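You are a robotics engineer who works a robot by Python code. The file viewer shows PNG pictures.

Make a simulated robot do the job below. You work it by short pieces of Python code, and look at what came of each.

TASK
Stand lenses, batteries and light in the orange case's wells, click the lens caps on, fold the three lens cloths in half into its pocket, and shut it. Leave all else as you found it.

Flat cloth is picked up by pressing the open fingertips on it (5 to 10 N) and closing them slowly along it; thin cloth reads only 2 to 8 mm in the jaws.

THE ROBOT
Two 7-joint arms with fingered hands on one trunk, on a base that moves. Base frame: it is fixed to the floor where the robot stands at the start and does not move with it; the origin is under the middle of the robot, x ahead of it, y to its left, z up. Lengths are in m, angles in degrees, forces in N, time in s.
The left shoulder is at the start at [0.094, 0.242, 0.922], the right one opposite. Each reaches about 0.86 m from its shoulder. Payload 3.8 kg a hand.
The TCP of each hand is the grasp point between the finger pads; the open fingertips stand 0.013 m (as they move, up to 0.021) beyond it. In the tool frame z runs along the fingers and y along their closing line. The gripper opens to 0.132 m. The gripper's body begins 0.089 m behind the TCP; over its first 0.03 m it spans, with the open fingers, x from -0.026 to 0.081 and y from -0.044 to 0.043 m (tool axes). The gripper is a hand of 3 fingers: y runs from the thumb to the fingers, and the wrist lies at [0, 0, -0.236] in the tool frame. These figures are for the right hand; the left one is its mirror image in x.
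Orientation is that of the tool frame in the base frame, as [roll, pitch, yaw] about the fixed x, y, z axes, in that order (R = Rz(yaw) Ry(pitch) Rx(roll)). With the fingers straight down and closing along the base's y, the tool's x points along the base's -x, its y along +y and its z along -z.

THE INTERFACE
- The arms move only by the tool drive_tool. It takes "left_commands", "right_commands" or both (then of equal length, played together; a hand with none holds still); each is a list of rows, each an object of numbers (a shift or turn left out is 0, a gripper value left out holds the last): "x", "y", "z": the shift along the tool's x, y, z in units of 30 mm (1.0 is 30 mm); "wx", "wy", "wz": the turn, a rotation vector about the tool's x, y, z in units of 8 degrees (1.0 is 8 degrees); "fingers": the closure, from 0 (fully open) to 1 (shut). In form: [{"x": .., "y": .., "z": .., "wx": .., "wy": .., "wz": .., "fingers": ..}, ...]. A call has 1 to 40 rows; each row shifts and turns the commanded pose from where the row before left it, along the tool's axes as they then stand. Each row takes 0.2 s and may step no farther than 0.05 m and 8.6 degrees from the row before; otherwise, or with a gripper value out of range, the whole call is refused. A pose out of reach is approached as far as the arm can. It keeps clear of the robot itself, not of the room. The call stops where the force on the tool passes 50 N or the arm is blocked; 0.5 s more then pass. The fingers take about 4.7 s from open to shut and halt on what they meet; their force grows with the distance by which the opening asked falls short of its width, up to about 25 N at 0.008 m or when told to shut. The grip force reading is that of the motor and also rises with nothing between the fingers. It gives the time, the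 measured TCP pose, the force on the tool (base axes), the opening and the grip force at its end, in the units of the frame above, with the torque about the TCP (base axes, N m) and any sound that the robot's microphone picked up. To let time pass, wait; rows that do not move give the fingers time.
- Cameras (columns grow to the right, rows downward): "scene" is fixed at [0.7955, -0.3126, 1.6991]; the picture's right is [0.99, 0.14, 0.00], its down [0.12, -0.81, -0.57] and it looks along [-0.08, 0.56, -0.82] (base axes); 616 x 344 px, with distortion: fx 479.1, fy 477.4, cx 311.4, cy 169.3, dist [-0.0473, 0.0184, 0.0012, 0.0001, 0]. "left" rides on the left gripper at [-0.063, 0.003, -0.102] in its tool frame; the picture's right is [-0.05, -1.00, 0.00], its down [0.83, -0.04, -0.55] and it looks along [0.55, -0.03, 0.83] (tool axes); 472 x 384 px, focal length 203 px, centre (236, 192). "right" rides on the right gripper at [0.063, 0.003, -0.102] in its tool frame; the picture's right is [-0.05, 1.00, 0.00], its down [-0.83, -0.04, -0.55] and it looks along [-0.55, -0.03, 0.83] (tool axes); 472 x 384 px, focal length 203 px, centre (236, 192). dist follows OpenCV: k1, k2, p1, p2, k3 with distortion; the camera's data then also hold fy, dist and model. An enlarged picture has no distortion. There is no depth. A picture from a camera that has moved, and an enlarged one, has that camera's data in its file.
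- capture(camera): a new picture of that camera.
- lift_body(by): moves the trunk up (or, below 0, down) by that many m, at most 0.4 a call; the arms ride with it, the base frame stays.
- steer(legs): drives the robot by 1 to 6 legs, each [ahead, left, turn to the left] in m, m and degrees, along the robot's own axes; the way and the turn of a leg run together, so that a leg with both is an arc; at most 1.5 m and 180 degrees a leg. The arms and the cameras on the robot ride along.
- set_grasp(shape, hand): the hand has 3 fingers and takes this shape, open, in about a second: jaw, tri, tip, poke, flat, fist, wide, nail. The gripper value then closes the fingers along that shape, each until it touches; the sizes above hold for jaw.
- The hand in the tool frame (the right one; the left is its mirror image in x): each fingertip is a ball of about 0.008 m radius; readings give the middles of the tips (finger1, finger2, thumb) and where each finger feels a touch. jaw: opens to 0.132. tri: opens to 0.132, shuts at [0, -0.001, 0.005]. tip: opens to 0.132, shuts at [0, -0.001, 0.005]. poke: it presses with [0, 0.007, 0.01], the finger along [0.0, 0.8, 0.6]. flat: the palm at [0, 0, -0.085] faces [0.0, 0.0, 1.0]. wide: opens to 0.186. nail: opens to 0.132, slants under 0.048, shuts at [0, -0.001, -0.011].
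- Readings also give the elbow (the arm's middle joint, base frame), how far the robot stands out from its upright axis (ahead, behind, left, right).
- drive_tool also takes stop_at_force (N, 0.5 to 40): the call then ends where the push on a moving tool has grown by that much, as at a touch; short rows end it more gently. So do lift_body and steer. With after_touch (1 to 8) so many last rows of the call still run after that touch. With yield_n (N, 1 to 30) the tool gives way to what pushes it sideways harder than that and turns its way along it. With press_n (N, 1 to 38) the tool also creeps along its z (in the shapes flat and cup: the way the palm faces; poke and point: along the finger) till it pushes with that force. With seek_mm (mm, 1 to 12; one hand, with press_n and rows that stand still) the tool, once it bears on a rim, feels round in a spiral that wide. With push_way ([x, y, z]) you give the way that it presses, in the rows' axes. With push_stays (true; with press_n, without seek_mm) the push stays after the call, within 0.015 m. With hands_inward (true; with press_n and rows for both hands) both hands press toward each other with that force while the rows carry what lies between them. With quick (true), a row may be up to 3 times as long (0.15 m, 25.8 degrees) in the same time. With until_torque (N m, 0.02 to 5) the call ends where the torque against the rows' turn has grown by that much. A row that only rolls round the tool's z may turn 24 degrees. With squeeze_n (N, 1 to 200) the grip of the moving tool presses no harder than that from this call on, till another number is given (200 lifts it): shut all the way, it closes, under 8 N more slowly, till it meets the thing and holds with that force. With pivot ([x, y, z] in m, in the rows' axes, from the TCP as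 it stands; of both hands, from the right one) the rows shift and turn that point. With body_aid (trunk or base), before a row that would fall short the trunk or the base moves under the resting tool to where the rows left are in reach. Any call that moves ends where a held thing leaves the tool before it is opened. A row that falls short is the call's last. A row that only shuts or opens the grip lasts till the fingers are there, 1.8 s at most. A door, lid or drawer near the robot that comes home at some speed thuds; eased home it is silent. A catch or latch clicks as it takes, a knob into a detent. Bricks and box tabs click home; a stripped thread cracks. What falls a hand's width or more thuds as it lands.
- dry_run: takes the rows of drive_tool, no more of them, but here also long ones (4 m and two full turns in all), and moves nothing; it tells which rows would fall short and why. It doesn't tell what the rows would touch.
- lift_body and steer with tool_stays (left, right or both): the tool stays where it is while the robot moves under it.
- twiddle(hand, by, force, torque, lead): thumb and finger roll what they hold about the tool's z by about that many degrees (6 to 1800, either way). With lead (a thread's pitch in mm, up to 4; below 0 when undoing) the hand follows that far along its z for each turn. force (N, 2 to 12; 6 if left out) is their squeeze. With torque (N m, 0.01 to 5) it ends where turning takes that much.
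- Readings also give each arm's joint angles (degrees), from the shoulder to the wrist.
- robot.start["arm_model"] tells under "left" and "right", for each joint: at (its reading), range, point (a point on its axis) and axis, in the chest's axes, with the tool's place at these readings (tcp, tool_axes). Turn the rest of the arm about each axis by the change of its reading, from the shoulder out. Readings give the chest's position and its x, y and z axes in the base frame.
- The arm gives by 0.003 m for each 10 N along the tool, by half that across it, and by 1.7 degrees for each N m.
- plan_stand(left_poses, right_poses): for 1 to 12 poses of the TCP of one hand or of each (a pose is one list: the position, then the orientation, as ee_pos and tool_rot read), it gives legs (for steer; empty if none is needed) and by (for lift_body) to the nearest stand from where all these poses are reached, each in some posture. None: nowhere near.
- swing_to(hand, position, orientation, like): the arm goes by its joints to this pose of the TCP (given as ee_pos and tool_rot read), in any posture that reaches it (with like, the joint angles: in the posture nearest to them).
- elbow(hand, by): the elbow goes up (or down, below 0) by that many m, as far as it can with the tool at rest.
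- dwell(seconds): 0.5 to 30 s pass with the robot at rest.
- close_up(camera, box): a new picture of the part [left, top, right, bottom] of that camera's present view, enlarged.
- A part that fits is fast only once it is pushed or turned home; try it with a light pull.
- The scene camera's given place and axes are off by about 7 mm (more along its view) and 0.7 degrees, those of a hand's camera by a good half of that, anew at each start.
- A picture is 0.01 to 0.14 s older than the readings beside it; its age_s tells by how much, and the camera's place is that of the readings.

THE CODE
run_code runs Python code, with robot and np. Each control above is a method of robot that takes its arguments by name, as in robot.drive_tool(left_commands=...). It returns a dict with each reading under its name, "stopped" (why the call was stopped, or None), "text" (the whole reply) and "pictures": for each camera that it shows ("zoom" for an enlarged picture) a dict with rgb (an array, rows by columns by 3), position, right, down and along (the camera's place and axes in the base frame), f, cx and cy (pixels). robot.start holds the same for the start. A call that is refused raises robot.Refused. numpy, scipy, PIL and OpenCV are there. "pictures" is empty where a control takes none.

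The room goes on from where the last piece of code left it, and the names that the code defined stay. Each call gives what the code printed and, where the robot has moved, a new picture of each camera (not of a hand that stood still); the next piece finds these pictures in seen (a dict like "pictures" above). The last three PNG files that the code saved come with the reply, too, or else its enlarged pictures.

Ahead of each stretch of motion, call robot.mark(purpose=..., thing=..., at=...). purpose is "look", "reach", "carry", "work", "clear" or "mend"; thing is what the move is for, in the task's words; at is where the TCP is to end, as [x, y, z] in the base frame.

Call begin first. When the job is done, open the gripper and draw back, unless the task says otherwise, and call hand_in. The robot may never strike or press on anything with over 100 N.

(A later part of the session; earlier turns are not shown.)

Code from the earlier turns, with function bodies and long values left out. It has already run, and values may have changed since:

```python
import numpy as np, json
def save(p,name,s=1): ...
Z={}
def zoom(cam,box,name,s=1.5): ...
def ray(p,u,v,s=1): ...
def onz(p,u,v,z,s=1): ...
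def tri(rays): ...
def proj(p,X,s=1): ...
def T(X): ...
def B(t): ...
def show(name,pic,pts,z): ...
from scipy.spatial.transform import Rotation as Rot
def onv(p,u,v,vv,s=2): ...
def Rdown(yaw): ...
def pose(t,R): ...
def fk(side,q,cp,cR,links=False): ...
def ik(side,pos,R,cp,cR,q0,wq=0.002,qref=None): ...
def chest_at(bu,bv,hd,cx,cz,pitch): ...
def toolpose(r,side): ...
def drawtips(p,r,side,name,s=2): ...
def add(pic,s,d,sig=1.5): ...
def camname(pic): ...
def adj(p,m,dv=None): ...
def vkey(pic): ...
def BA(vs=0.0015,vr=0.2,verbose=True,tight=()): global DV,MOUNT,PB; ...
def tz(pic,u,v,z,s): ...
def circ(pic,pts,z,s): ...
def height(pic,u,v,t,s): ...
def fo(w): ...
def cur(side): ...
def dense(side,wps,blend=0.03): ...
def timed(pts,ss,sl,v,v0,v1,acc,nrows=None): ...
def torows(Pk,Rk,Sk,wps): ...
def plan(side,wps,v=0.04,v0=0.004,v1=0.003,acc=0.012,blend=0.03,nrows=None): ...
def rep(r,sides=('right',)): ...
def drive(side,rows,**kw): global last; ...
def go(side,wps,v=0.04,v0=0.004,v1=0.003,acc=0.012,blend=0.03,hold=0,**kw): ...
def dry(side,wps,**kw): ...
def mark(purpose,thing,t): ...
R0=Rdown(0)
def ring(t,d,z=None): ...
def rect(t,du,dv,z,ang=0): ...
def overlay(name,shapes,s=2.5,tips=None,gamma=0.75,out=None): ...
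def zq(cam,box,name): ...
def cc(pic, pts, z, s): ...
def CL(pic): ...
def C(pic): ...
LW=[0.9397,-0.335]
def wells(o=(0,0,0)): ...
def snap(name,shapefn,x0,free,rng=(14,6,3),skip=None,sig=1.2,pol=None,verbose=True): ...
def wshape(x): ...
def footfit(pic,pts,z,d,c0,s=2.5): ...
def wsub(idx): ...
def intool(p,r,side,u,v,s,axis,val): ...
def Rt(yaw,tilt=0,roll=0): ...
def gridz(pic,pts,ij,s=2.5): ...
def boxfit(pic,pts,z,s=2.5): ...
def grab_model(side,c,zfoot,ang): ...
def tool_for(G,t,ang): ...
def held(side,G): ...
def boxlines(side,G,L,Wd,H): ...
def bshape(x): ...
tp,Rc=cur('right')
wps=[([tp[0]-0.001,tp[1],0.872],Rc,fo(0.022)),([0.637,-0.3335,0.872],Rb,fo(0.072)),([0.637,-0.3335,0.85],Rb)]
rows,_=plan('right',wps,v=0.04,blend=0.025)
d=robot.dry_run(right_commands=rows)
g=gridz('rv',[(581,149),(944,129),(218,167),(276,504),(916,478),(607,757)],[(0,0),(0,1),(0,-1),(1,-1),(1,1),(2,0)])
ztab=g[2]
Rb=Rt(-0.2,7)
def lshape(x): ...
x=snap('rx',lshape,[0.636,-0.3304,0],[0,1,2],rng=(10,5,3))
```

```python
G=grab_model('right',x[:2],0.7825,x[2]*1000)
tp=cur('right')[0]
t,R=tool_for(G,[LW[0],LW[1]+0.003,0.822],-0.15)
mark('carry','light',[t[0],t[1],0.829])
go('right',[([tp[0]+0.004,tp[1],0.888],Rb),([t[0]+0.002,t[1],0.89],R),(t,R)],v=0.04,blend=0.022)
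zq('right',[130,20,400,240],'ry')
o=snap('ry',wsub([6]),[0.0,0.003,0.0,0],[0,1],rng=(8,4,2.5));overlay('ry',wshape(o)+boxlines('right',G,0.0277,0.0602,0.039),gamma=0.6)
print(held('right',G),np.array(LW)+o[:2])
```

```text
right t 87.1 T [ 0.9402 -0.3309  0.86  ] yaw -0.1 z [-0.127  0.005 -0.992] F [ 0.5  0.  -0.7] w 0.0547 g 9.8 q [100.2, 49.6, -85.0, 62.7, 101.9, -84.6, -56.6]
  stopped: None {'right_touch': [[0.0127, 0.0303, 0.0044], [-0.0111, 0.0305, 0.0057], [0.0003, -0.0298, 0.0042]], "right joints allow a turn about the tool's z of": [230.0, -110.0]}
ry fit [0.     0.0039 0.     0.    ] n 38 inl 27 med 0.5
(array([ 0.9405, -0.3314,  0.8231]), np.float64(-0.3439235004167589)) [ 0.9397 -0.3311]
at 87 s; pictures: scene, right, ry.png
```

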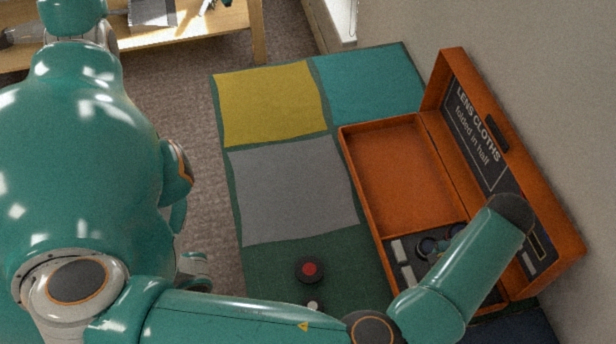

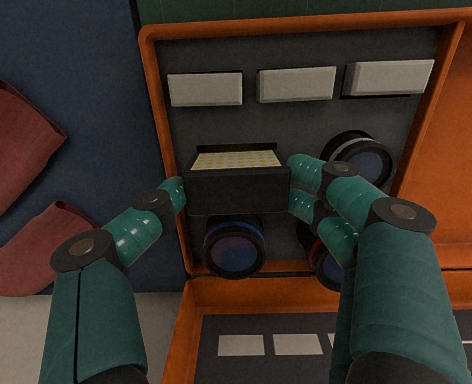

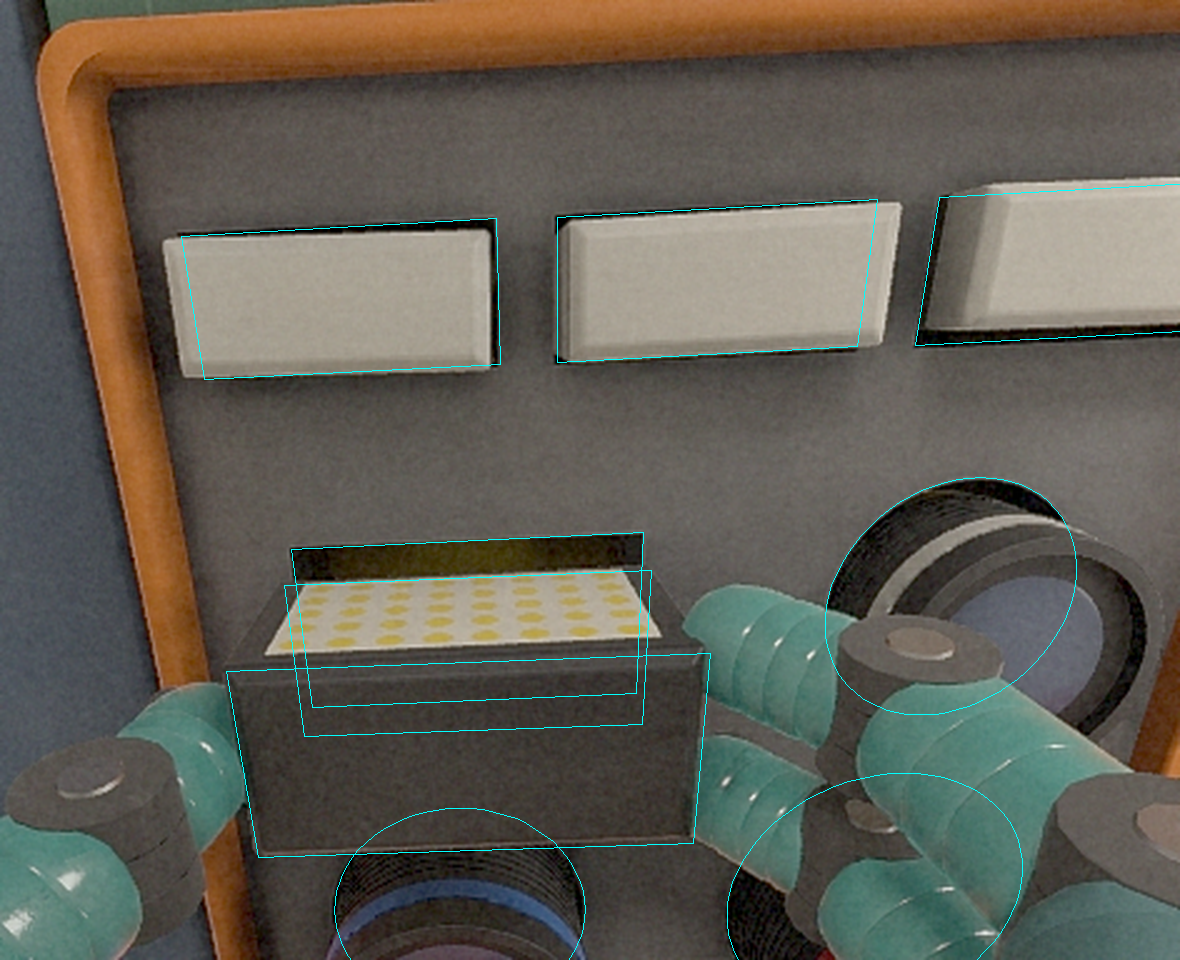

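```python
t,R=tool_for(G,[LW[0]+o[0],LW[1]+o[1]+0.0003,0.790],-0.15)
tp=cur('right')[0]
r=go('right',[([t[0],t[1],tp[2]-0.005],R),(t,R)],v=0.006,v0=0.003,v1=0.002,blend=0.002,stop_at_force=3)
h=held('right',G);print(h)
```

```text
right t 88.8 T [ 0.9393 -0.3307  0.8275] yaw 0.4 z [-0.127  0.004 -0.992] F [-0.2 -0.2  0.6] w 0.0547 g 10.0 q [97.2, 48.0, -85.0, 61.3, 100.3, -82.0, -57.5]
  stopped: None {'right_touch': [[0.0121, 0.0301, 0.0054], [-0.0122, 0.0298, 0.0044], [-0.0001, -0.0299, 0.0032]], "right joints allow a turn about the tool's z of": [230.0, -110.0]}
(array([ 0.9395, -0.3311,  0.7906]), np.float64(0.15607649958326905))
at 89 s; pictures: scene, right
```

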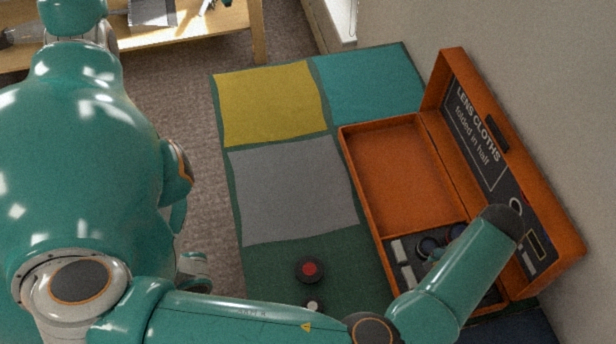

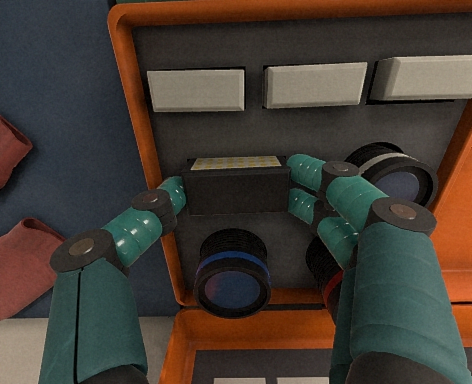

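```python
print(tz('rv',452,846,0.7923,2.5),tz('rv',831,745,0.7923,2.5))
tp,Rc=cur('right')
mark('clear','light',[tp[0],tp[1],0.87])
drive('right',[{'fingers':fo(0.065)}])
mark('reach','white lens cap',[0.693,-0.295,0.797])
Rb=Rt(-25)
go('right',[([tp[0],tp[1]+0.001,0.875],Rc,fo(0.065)),([0.693,-0.295,0.872],Rb,fo(0.052)),([0.693,-0.295,0.822],Rb)],v=0.04,blend=0.03)
zq('right',[120,70,360,265],'rz')
DOT={'white':0.0187,'blue':0.0232,'red':0.0268}
x=snap('rz',lambda x:[ring(x[:3],x[3])],[0.693,-0.295,0.7935,DOT['white']],[0,1,3],rng=(16,6,3));
overlay('rz',[ring(x[:3],x[3]),ring(x[:3],0.041)],tips='right',gamma=0.6)
```

```text
[ 0.711  -0.3594  0.7923] [ 0.6935 -0.2955  0.7923]
right t 89.8 T [ 0.9392 -0.3305  0.8273] yaw 0.4 z [-0.127  0.004 -0.992] F [ 0.1 -0.3  0.1] w 0.0641 g 0.1 q [97.3, 48.0, -85.0, 61.3, 100.3, -82.0, -57.4]
  stopped: None {'left_mean force': [-0.02, 0.0, -0.17], 'right_mean force': [0.2, -0.33, 0.47], "right joints allow a turn about the tool's z of": [230.0, -110.0]}
right t 92.6 T [ 0.6924 -0.2943  0.8208] yaw -24.8 z [ 0.003 -0.005 -1.   ] F [ 0.3 -0.   0. ] w 0.0523 g 0.1 q [94.1, 70.0, -90.6, 133.7, 77.2, -71.4, 21.3]
  stopped: None {"right joints allow a turn about the tool's z of": [150.0, -190.0]}
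rz fit [ 0.6934 -0.2955  0.7935  0.0192] n 72 inl 72 med 0.04
at 93 s; pictures: scene, right, rz.png
```

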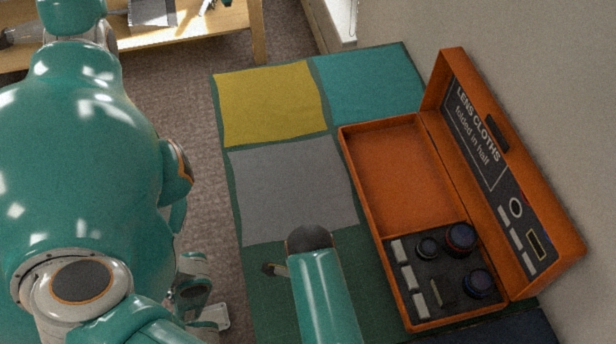

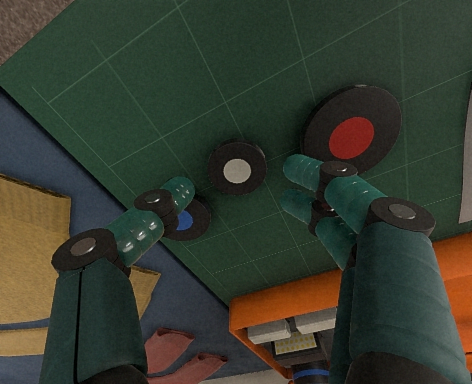

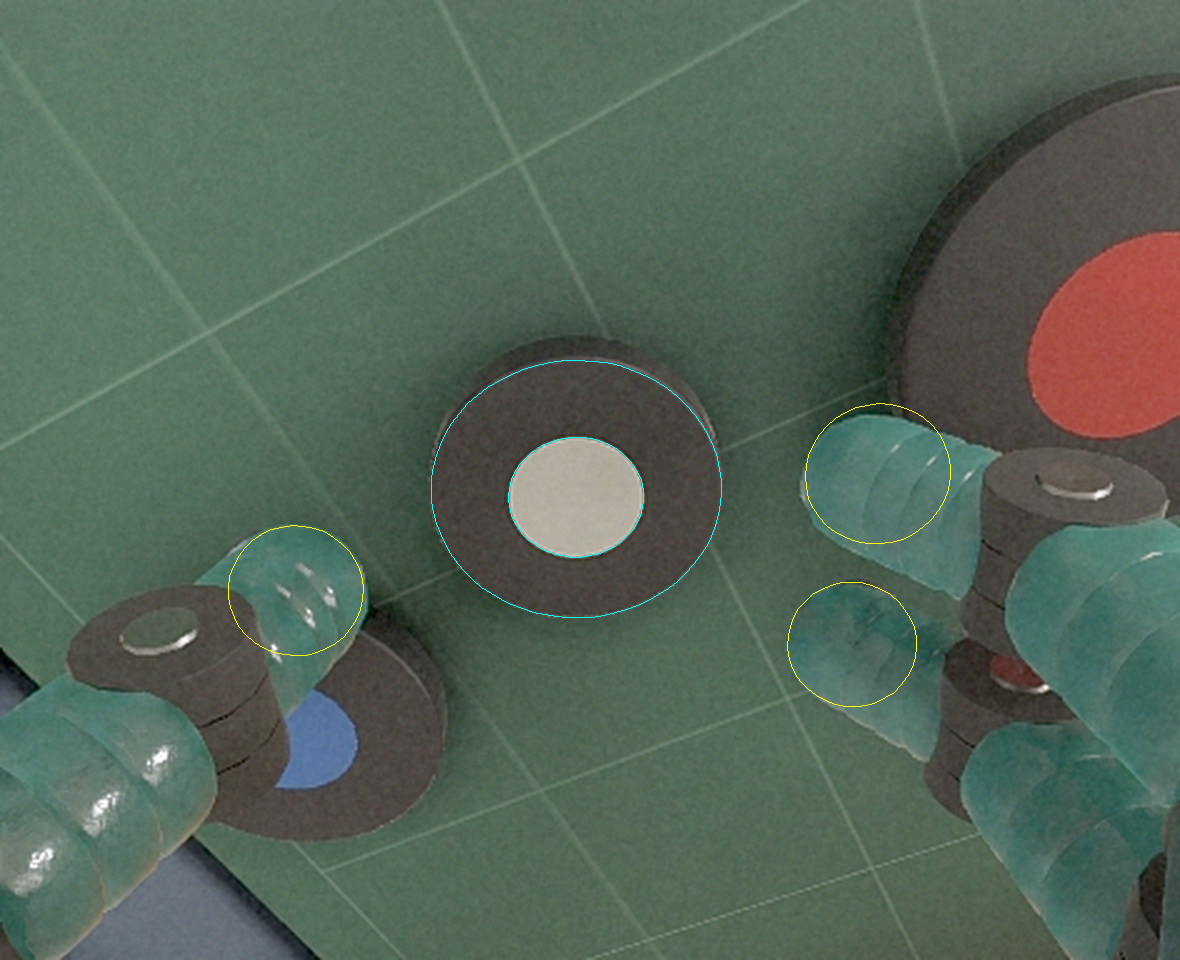

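```python
c=x[:2].copy()
yv=T(Rb[:,1])[:2]
tg=c-0.0005*yv
r=go('right',[([tg[0],tg[1],0.815],Rb),([tg[0],tg[1],0.793],Rb)],v=0.006,v0=0.003,v1=0.002,blend=0.003,stop_at_force=2)
r=drive('right',[{'fingers':fo(0.028)}],squeeze_n=10)
print(r['right_fingertips'])
zq('right',[170,115,310,240],'rA')
x=snap('rA',lambda x:[ring(x[:3],x[3])],[c[0],c[1],0.7935,0.0192],[0,1,3],rng=(16,6,3));
overlay('rA',[ring(x[:3],x[3]),ring(x[:3],0.041)],tips='right',gamma=0.6)
```

```text
right t 94.5 T [ 0.6931 -0.2956  0.7959] yaw -25.2 z [-0.001  0.002 -1.   ] F [ 0.1 -0.4  0.6] w 0.0526 g 0.1 q [90.8, 68.8, -91.8, 131.7, 73.6, -69.4, 21.3]
  stopped: stopped in row 5 (right hand): the force on the tool changed by as much as was asked; the commanded pose now lies on the row's line, as far along as the tool got {'right_touch': [None, None, [-0.0005, -0.0388, 0.0143]], "right joints allow a turn about the tool's z of": [150.0, -200.0], 'stopped in row 5 (right hand)': "the force on the tool changed by as much as was asked; the commanded pose now lies on the row's line, as far along as the tool got"}
right t 95.5 T [ 0.6932 -0.2957  0.7958] yaw -25.2 z [-0.     0.004 -1.   ] F [-0.1 -0.2 -0.4] w 0.037 g 10.1 q [90.8, 68.8, -91.8, 131.7, 73.6, -69.4, 21.3]
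  stopped: None {'left_mean force': [-0.08, -0.23, -0.15], 'right_mean force': [0.0, -0.4, 0.63], 'right_touch': [[0.0103, 0.0204, 0.0049], [-0.0094, 0.0198, 0.0047], [-0.0011, -0.0205, 0.0037]], "right joints allow a turn about the tool's z of": [150.0, -200.0]}
[[0.0118, 0.0258, 0.0045], [-0.0122, 0.0239, 0.0053], [-0.0007, -0.0267, 0.0028]]
rA fit [ 0.6937 -0.295   0.7935  0.0193] n 72 inl 72 med 0.22
at 96 s; pictures: scene, right, rA.png
```

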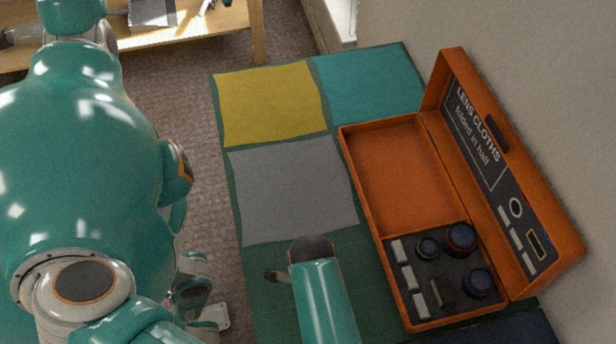

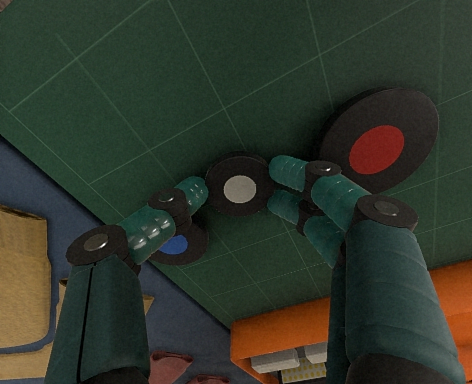

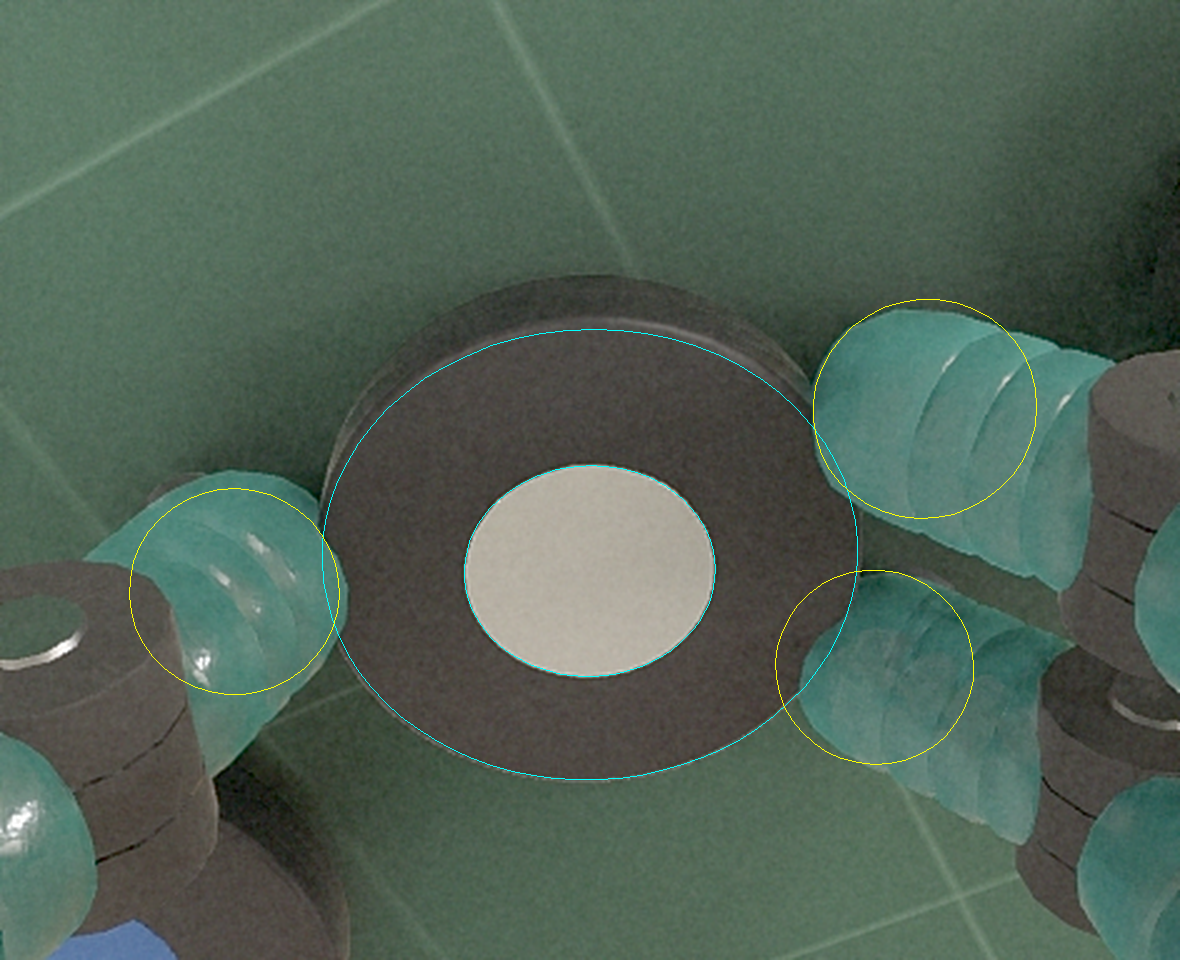

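```python
G=grab_model('right',x[:2],0.7935,0)   # reference: middle of the cap's top
print(G[0])
tp=cur('right')[0]
def cap_tool(G,t,R): return list(T(B(t)-R@G[0]))
# keep the tool's lean as it was at the grip, so that the cap stays level
Rl=Rot.from_euler('z',25.2,degrees=True).as_matrix()@cur('right')[1]
t=cap_tool(G,[0.9405,-0.244,0.868],Rl)
mark('carry','white lens cap',[t[0],t[1],0.845])
go('right',[([tp[0],tp[1],0.872],None),([t[0]-0.03,t[1],0.878],Rl),(t,Rl)],v=0.04,blend=0.035)
zq('right',[165,95,315,235],'rB');overlay('rB',[ring([0.9405,-0.244,0.833],0.041),ring([0.9394,-0.2444,0.8076],0.045)],gamma=0.55)
zq('right',[60,0,330,200],'rC')
o=snap('rC',wsub([0,3,4,6]),[-0.0006,0.0023,0.0,0],[0,1,2],rng=(4,2.5));overlay('rC',wshape(o))
```

```text
[-0.0002  0.0009  0.0023]
right t 98.2 T [ 0.9407 -0.2456  0.869 ] yaw -0.1 z [-0.002  0.003 -1.   ] F [ 0.6 -0.2 -0.4] w 0.037 g 9.7 q [102.3, 44.5, -84.2, 70.5, 95.9, -79.7, -42.6]
  stopped: None {'right_touch': [[0.0097, 0.0201, 0.0034], [-0.0092, 0.0197, 0.0046], [-0.0014, -0.019, 0.0042]], "right joints allow a turn about the tool's z of": [210.0, -130.0]}
rC fit [-0.0002  0.0033  0.0003  0.    ] n 151 inl 106 med 0.51
at 98 s; pictures: scene, right, rB.png, rC.png
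```

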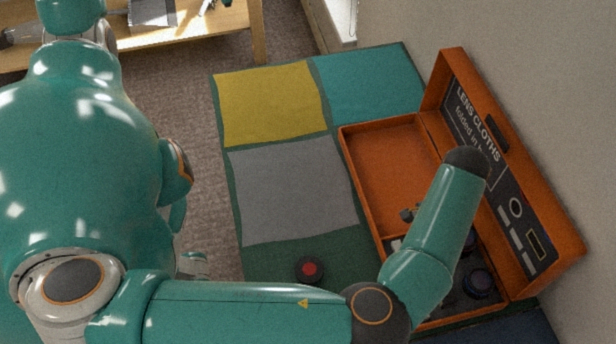

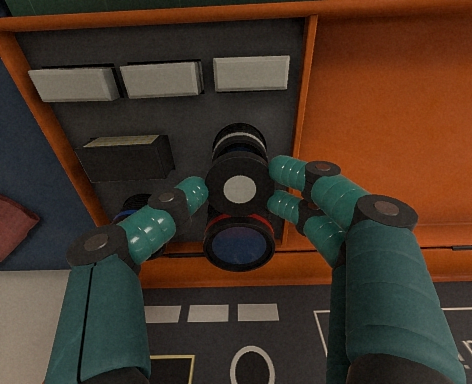

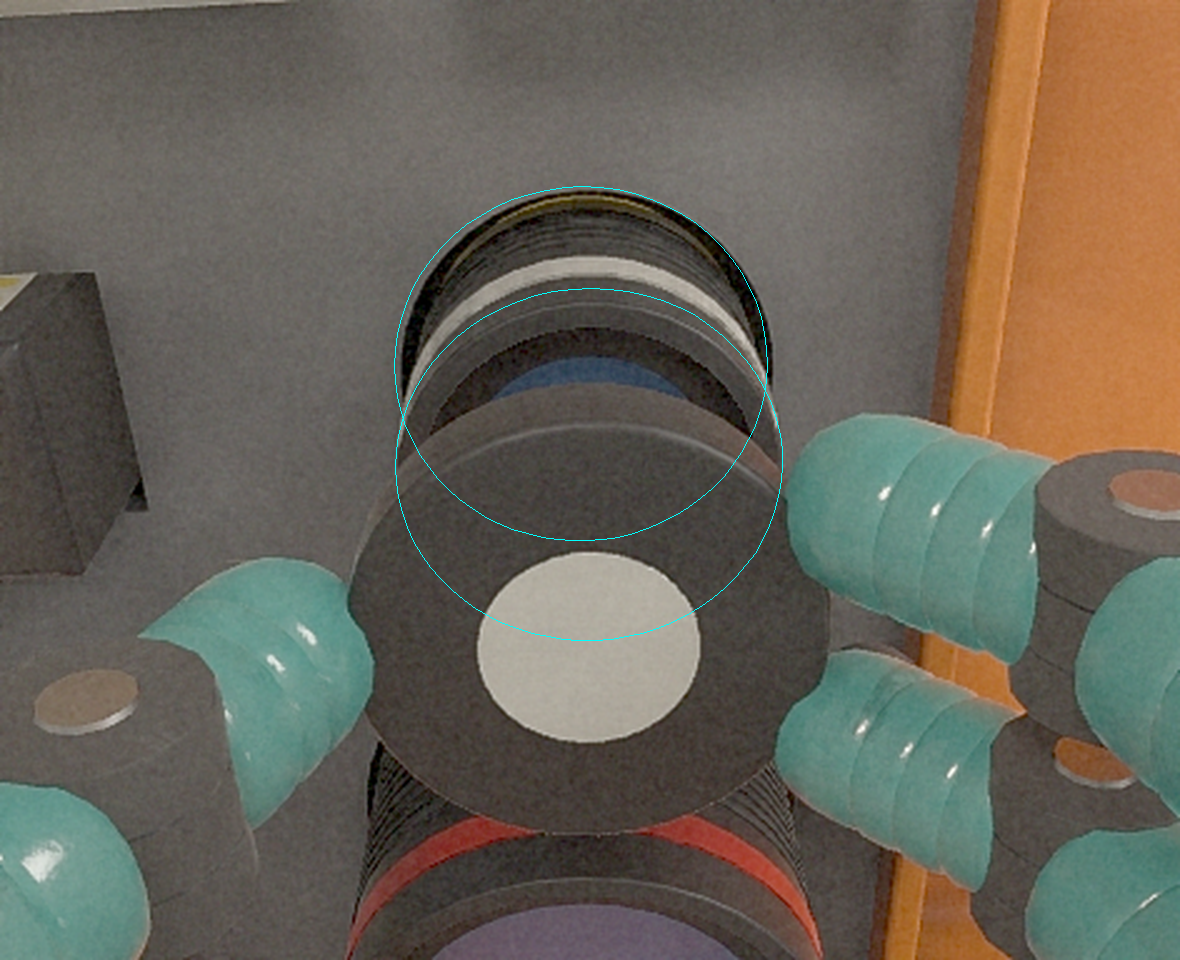

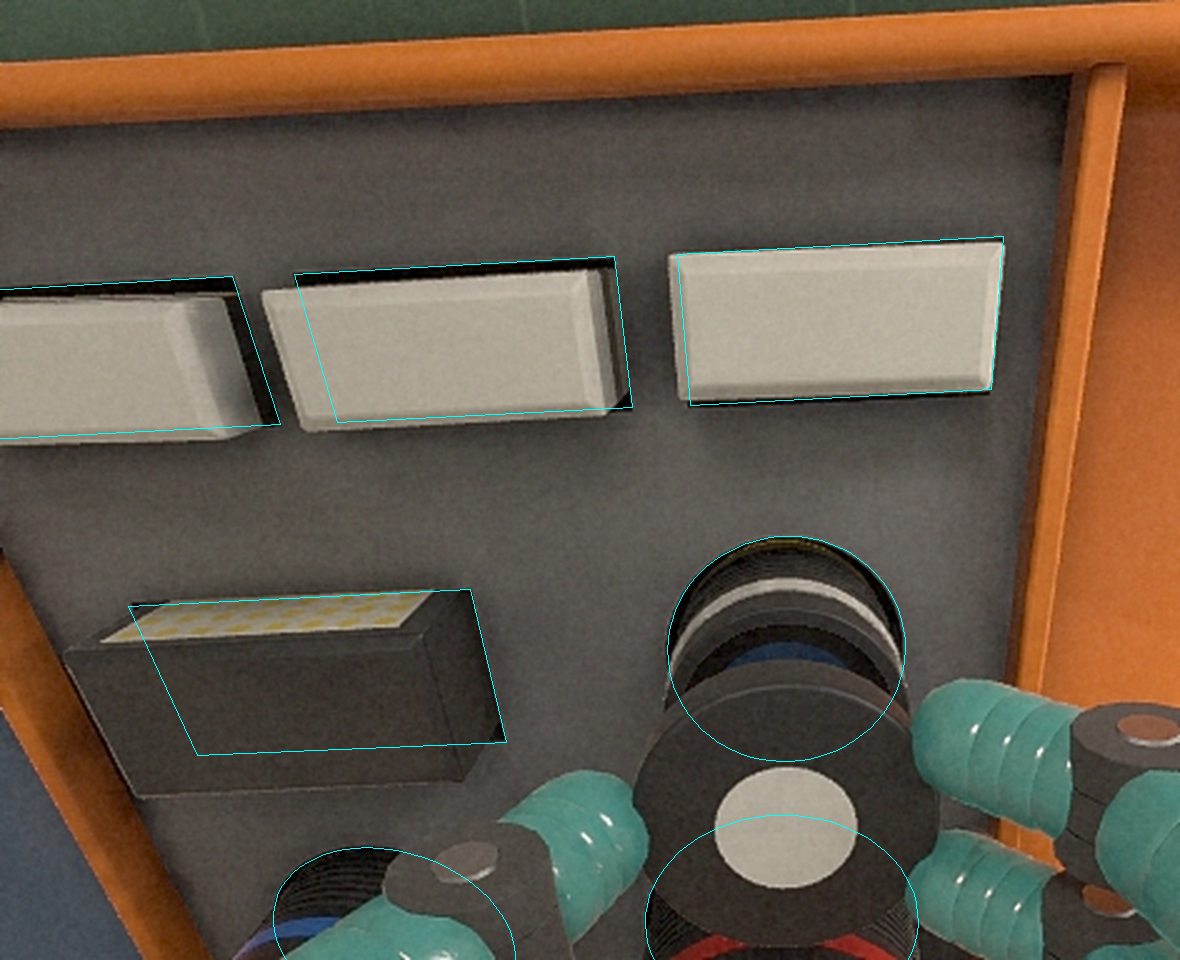

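```python
zl=0.833
c0=np.array([0.9415,-0.244])
f1=footfit('rB',[(470,342),(530,311),(590,301),(650,310),(710,340)],zl,0.0405,c0)
f2=footfit('rB',[(433,432),(500,355),(590,328),(680,354),(748,428)],zl,0.0363,c0)
f3=footfit('rB',[(492,400),(540,367),(590,357),(640,367),(688,399)],zl-0.0025,0.0272,c0)
print(f1,f2,f3)
h=held('right',G)[0]
x=snap('rB',lambda x:[ring(x[:3],x[3])],[h[0],h[1],h[2],0.0193],[0,1,3],rng=(16,6,3));print(h)
G=grab_model('right',x[:2],x[2],0)
cl=(f1+f2+f3)/3
t=cap_tool(G,[cl[0],cl[1],0.835],Rl);tp=cur('right')[0]
r=go('right',[([t[0],t[1],tp[2]-0.008],Rl),(t,Rl)],v=0.006,v0=0.003,v1=0.002,blend=0.003,stop_at_force=2.5)
print(held('right',G))
zq('right',[165,95,315,235],'rD');overlay('rD',[ring([cl[0],cl[1],0.833],0.041)],gamma=0.55)
```

```text
[ 0.9416 -0.244 ] [ 0.9424 -0.2439] [ 0.9416 -0.244 ]
rB fit [ 0.9405 -0.2447  0.8667  0.0193] n 72 inl 72 med 0.24
[ 0.9408 -0.2447  0.8667]
right t 100.1 T [ 0.9419 -0.2446  0.8449] yaw -0.1 z [ 0.     0.003 -1.   ] F [0.3 0.4 0.6] w 0.0372 g 10.1 q [100.1, 43.1, -84.3, 69.1, 94.3, -77.8, -43.0]
  stopped: stopped in row 6 (right hand): the force on the tool changed by as much as was asked; the commanded pose now lies on the row's line, as far along as the tool got {'right_touch': [[0.0103, 0.0196, 0.004], [-0.0088, 0.0205, 0.0053], [-0.0013, -0.0197, 0.0039]], "right joints allow a turn about the tool's z of": [210.0, -120.0], 'stopped in row 6 (right hand)': "the force on the tool changed by as much as was asked; the commanded pose now lies on the row's line, as far along as the tool got"}
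(array([ 0.9418, -0.2437,  0.8426]), np.float64(1.5230858959360012e-07))
at 100 s; pictures: scene, right, rD.png
```

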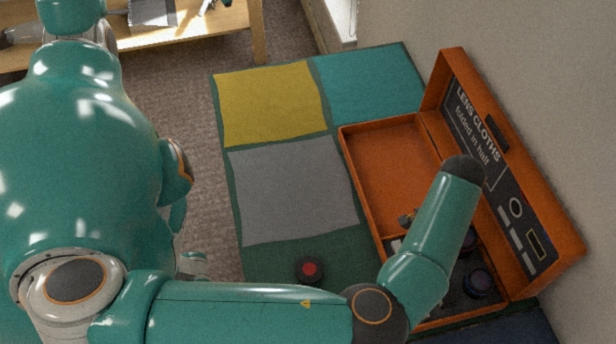

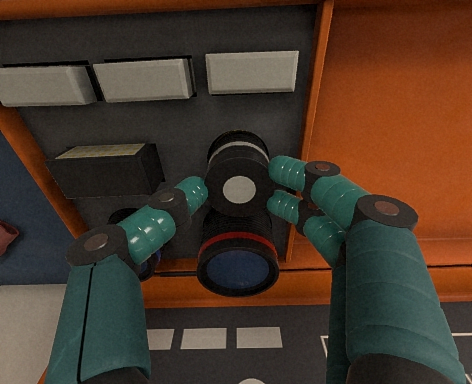

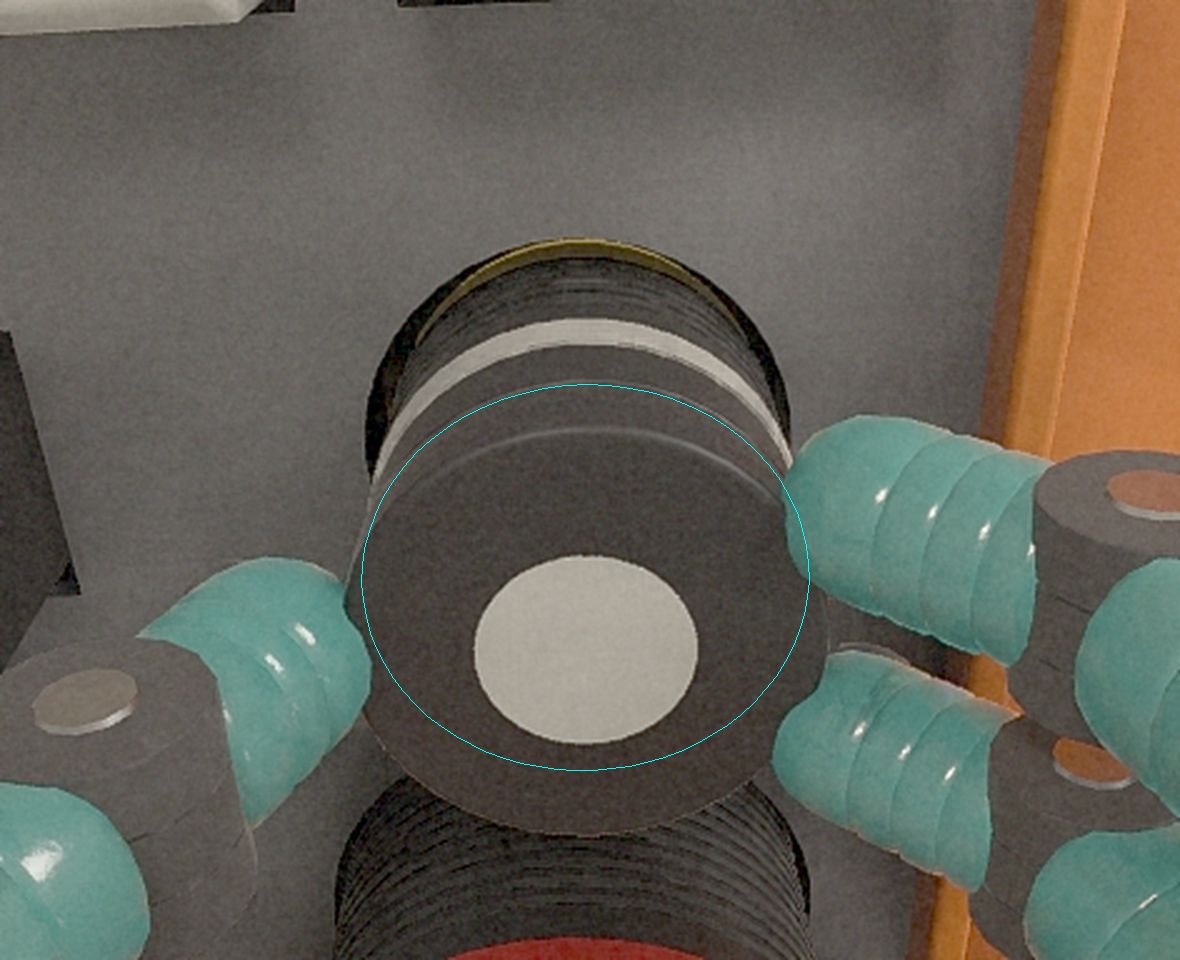

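```python
mark('work','white lens cap',[0.942,-0.2446,0.842])
r=drive('right',[{'x':0.0}]*8,press_n=14,squeeze_n=18)
print(r['text'])
zq('right',[165,95,315,235],'rE');overlay('rE',[],gamma=0.55)
```

```text
right t 101.8 T [ 0.9421 -0.244   0.8423] yaw -0.1 z [ 0.003  0.005 -1.   ] F [-2.9 -2.4 13.6] w 0.036 g 18.7 q [99.7, 42.9, -84.1, 68.8, 94.0, -77.5, -43.0]
  stopped: None {'left_mean force': [0.12, -0.22, -0.04], 'right_mean force': [-1.47, -2.29, 11.32], 'right_touch': [[0.0103, 0.0197, 0.0038], [-0.0094, 0.019, 0.0038], [-0.0009, -0.0198, 0.0042]], "right joints allow a turn about the tool's z of": [210.0, -120.0], 'heard': 'snap'}
t: 101.8
left_ee_pos: [0.5572, 0.3385, 1.2547]
left_tool_rot: [-179.8, 0.2, -158.4]
left_contact_force: [0.2, -0.2, -0.1]
left_mean force: [0.12, -0.22, -0.04]
left_wrist_torque: [0.03, 0.04, 0.0]
left_gripper_width: 0.132
left_grasp_force: 0.0
left_shape: jaw
left_fingertips: [[-0.0126, 0.0735, 0.0058], [0.0113, 0.0743, 0.0051], [0.0005, -0.0752, 0.0035]]
left_joint angles: [17.5, 144.9, 41.0, 101.3, -27.8, 101.4, -44.6]
left_elbow: [0.29, 0.442, 1.405]
right_ee_pos: [0.9653, 0.1233, 0.8423]
right_tool_rot: [179.7, 0.2, -158.3]
right_contact_force: [-1.8, -3.3, 13.6]
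right_mean force: [-1.47, -2.29, 11.32]
right_wrist_torque: [0.04, 0.03, 0.01]
right_gripper_width: 0.036
right_grasp_force: 18.7
right_shape: jaw
right_fingertips: [[0.0119, 0.0247, 0.0039], [-0.0122, 0.0242, 0.0044], [0.0004, -0.0264, 0.0039]]
right_touch: [[0.0103, 0.0197, 0.0038], [-0.0094, 0.019, 0.0038], [-0.0009, -0.0198, 0.0042]]
right_joint angles: [99.7, 42.9, -84.1, 68.8, 94.0, -77.5, -43.0]
right_elbow: [0.833, -0.1391, 1.1382]
right joints allow a turn about the tool's z of: [210.0, -120.0]
trunk travel left (down, up): [-0.436, 0.045]
robot x, y, heading: [0.3692, 0.0277, 21.9]
stands out: [0.64, 0.28, 0.49, 0.4]
chest position: [0.3794, 0.0328, 1.1403]
chest axes: [[0.8829, 0.3545, -0.3079], [-0.3726, 0.928, 0.0], [0.2857, 0.1147, 0.9514]]
heard: snap
at 102 s; pictures: scene, rE.png
```

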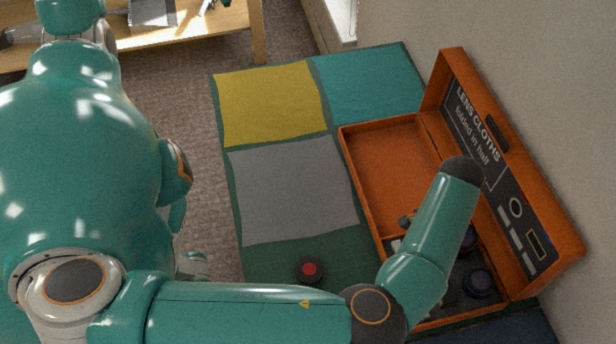

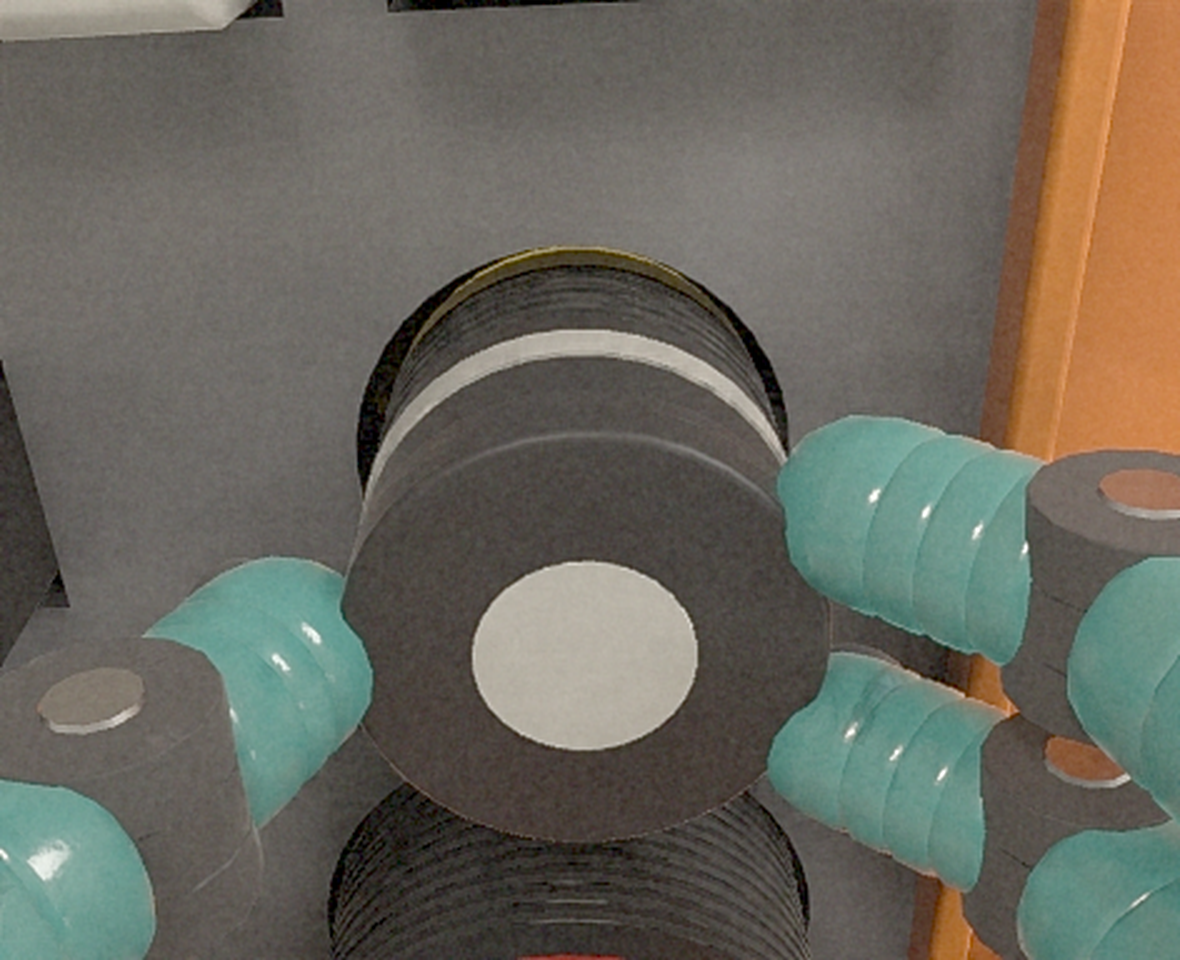

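```python
mark('work','white lens cap',[0.942,-0.2446,0.848])
r=drive('right',[{'z':-0.1},{'z':-0.1},{'z':-0.03},{'x':0.0},{'x':0.0}])
zq('right',[165,95,315,235],'rF');overlay('rF',[],gamma=0.55)
```

```text
right t 102.9 T [ 0.9416 -0.2443  0.8434] yaw -0.1 z [ 0.     0.005 -1.   ] F [-0.2 -0.3  1.8] w 0.0358 g 18.3 q [99.8, 43.1, -83.9, 69.1, 94.0, -77.8, -42.9]
  stopped: None {'left_mean force': [-0.03, -0.1, 0.1], 'right_mean force': [-0.14, -0.5, 1.94], 'right_touch': [[0.0097, 0.0196, 0.0046], [-0.0084, 0.0208, 0.0051], [-0.0014, -0.0195, 0.0035]], "right joints allow a turn about the tool's z of": [210.0, -120.0]}
at 103 s; pictures: scene, rF.png
```

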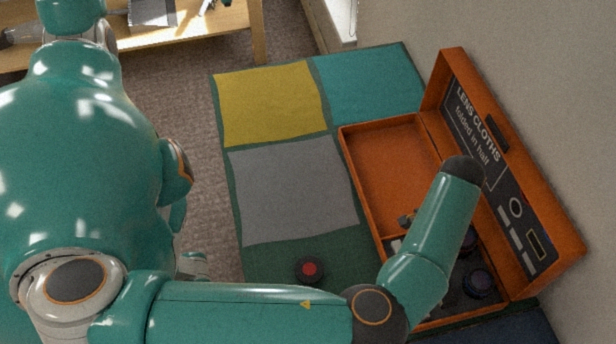

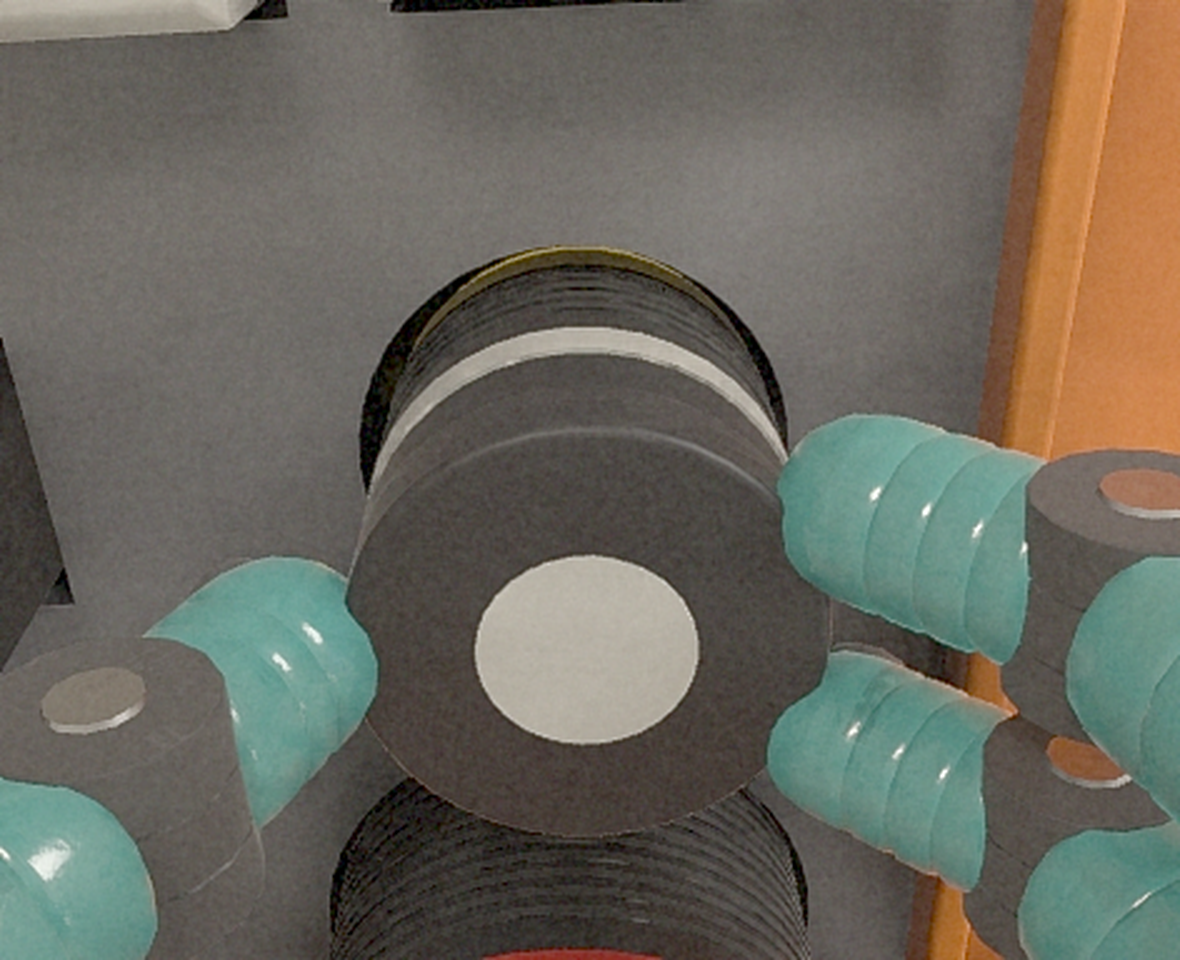

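```python
r=drive('right',[{'z':-0.1},{'z':-0.08},{'x':0.0},{'x':0.0}])
zq('right',[165,95,315,235],'rG');overlay('rG',[],gamma=0.55)
```

```text
right t 103.8 T [ 0.9418 -0.2446  0.8473] yaw -0.1 z [ 0.     0.003 -1.   ] F [-0.6  0.  -1.1] w 0.0355 g 18.0 q [100.1, 43.2, -83.7, 69.2, 94.1, -78.3, -42.9]
  stopped: None {'left_mean force': [-0.04, -0.11, 0.09], 'right_mean force': [-0.48, -0.38, -1.13], 'right_touch': [[0.0106, 0.0191, 0.0047], [-0.0087, 0.0194, 0.0042], [-0.001, -0.019, 0.0038]], "right joints allow a turn about the tool's z of": [210.0, -120.0]}
at 104 s; pictures: scene, right, rG.png
```

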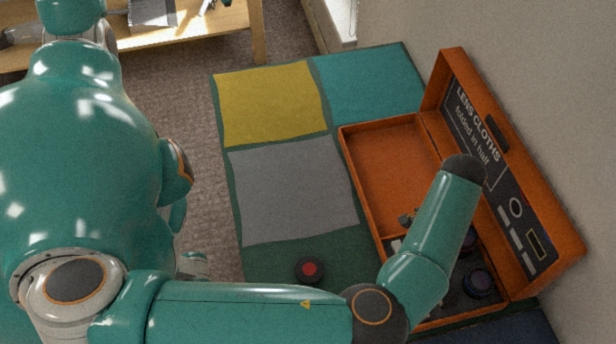

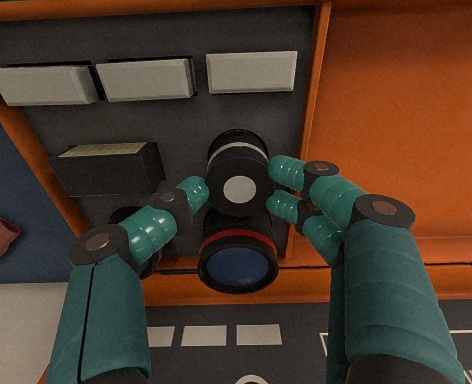

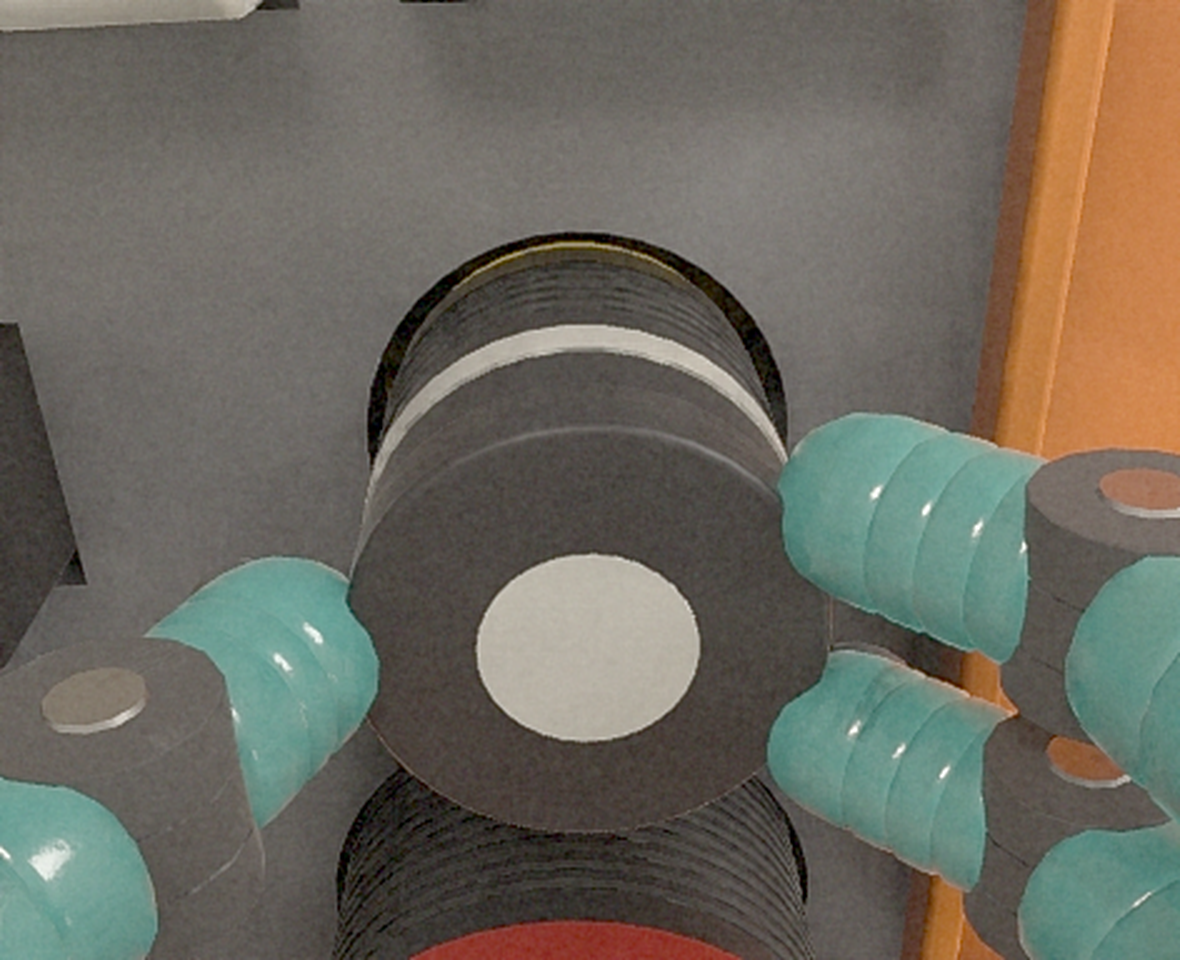

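```python
r=drive('right',[{'z':0.08},{'z':0.045}])
tp,Rc=cur('right')
mark('clear','white lens cap',[tp[0],tp[1],0.875])
drive('right',[{'fingers':fo(0.048)}])
mark('reach','blue lens cap',[0.711,-0.3594,0.796])
go('right',[([tp[0],tp[1],0.882],Rc,fo(0.048)),([0.711,-0.3594,0.872],R0,fo(0.062)),([0.711,-0.3594,0.82],R0)],v=0.04,blend=0.03)
zq('right',[150,90,330,240],'rH')
x=snap('rH',lambda x:[ring(x[:3],x[3])],[0.711,-0.3594,0.7935,0.0236],[0,1,3],rng=(16,6,3));
overlay('rH',[ring(x[:3],x[3]),ring(x[:3],0.052)],tips='right',gamma=0.6)
```

```text
right t 104.5 T [ 0.9421 -0.2448  0.8441] yaw -0.1 z [ 0.     0.003 -1.   ] F [-0.9 -0.5 -0.4] w 0.0355 g 18.3 q [99.8, 43.0, -83.8, 69.0, 94.0, -78.1, -43.0]
  stopped: None {'right_touch': [[0.0096, 0.0199, 0.0055], [-0.0089, 0.02, 0.0047], [-0.0012, -0.019, 0.0041]], "right joints allow a turn about the tool's z of": [210.0, -120.0]}
right t 105.7 T [ 0.9422 -0.2447  0.8439] yaw -0.1 z [ 0.     0.003 -1.   ] F [ 0.1 -0.5  0.1] w 0.0478 g 0.1 q [99.8, 43.1, -83.8, 69.1, 93.9, -78.0, -42.9]
  stopped: None {'left_mean force': [-0.03, -0.13, 0.08], 'right_mean force': [-0.01, -0.44, -0.07], "right joints allow a turn about the tool's z of": [210.0, -120.0]}
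right t 108.6 T [ 0.7108 -0.3601  0.82  ] yaw 0.3 z [ 0.    -0.002 -1.   ] F [ 0.   0.  -0.4] w 0.061 g 0.0 q [88.2, 80.9, -87.2, 130.5, 79.4, -69.1, -18.8]
  stopped: None {"right joints allow a turn about the tool's z of": [190.0, -150.0]}
rH fit [ 0.7103 -0.3577  0.7935  0.0238] n 2 inl 2 med 0.0
at 109 s; pictures: scene, right, rH.png
```

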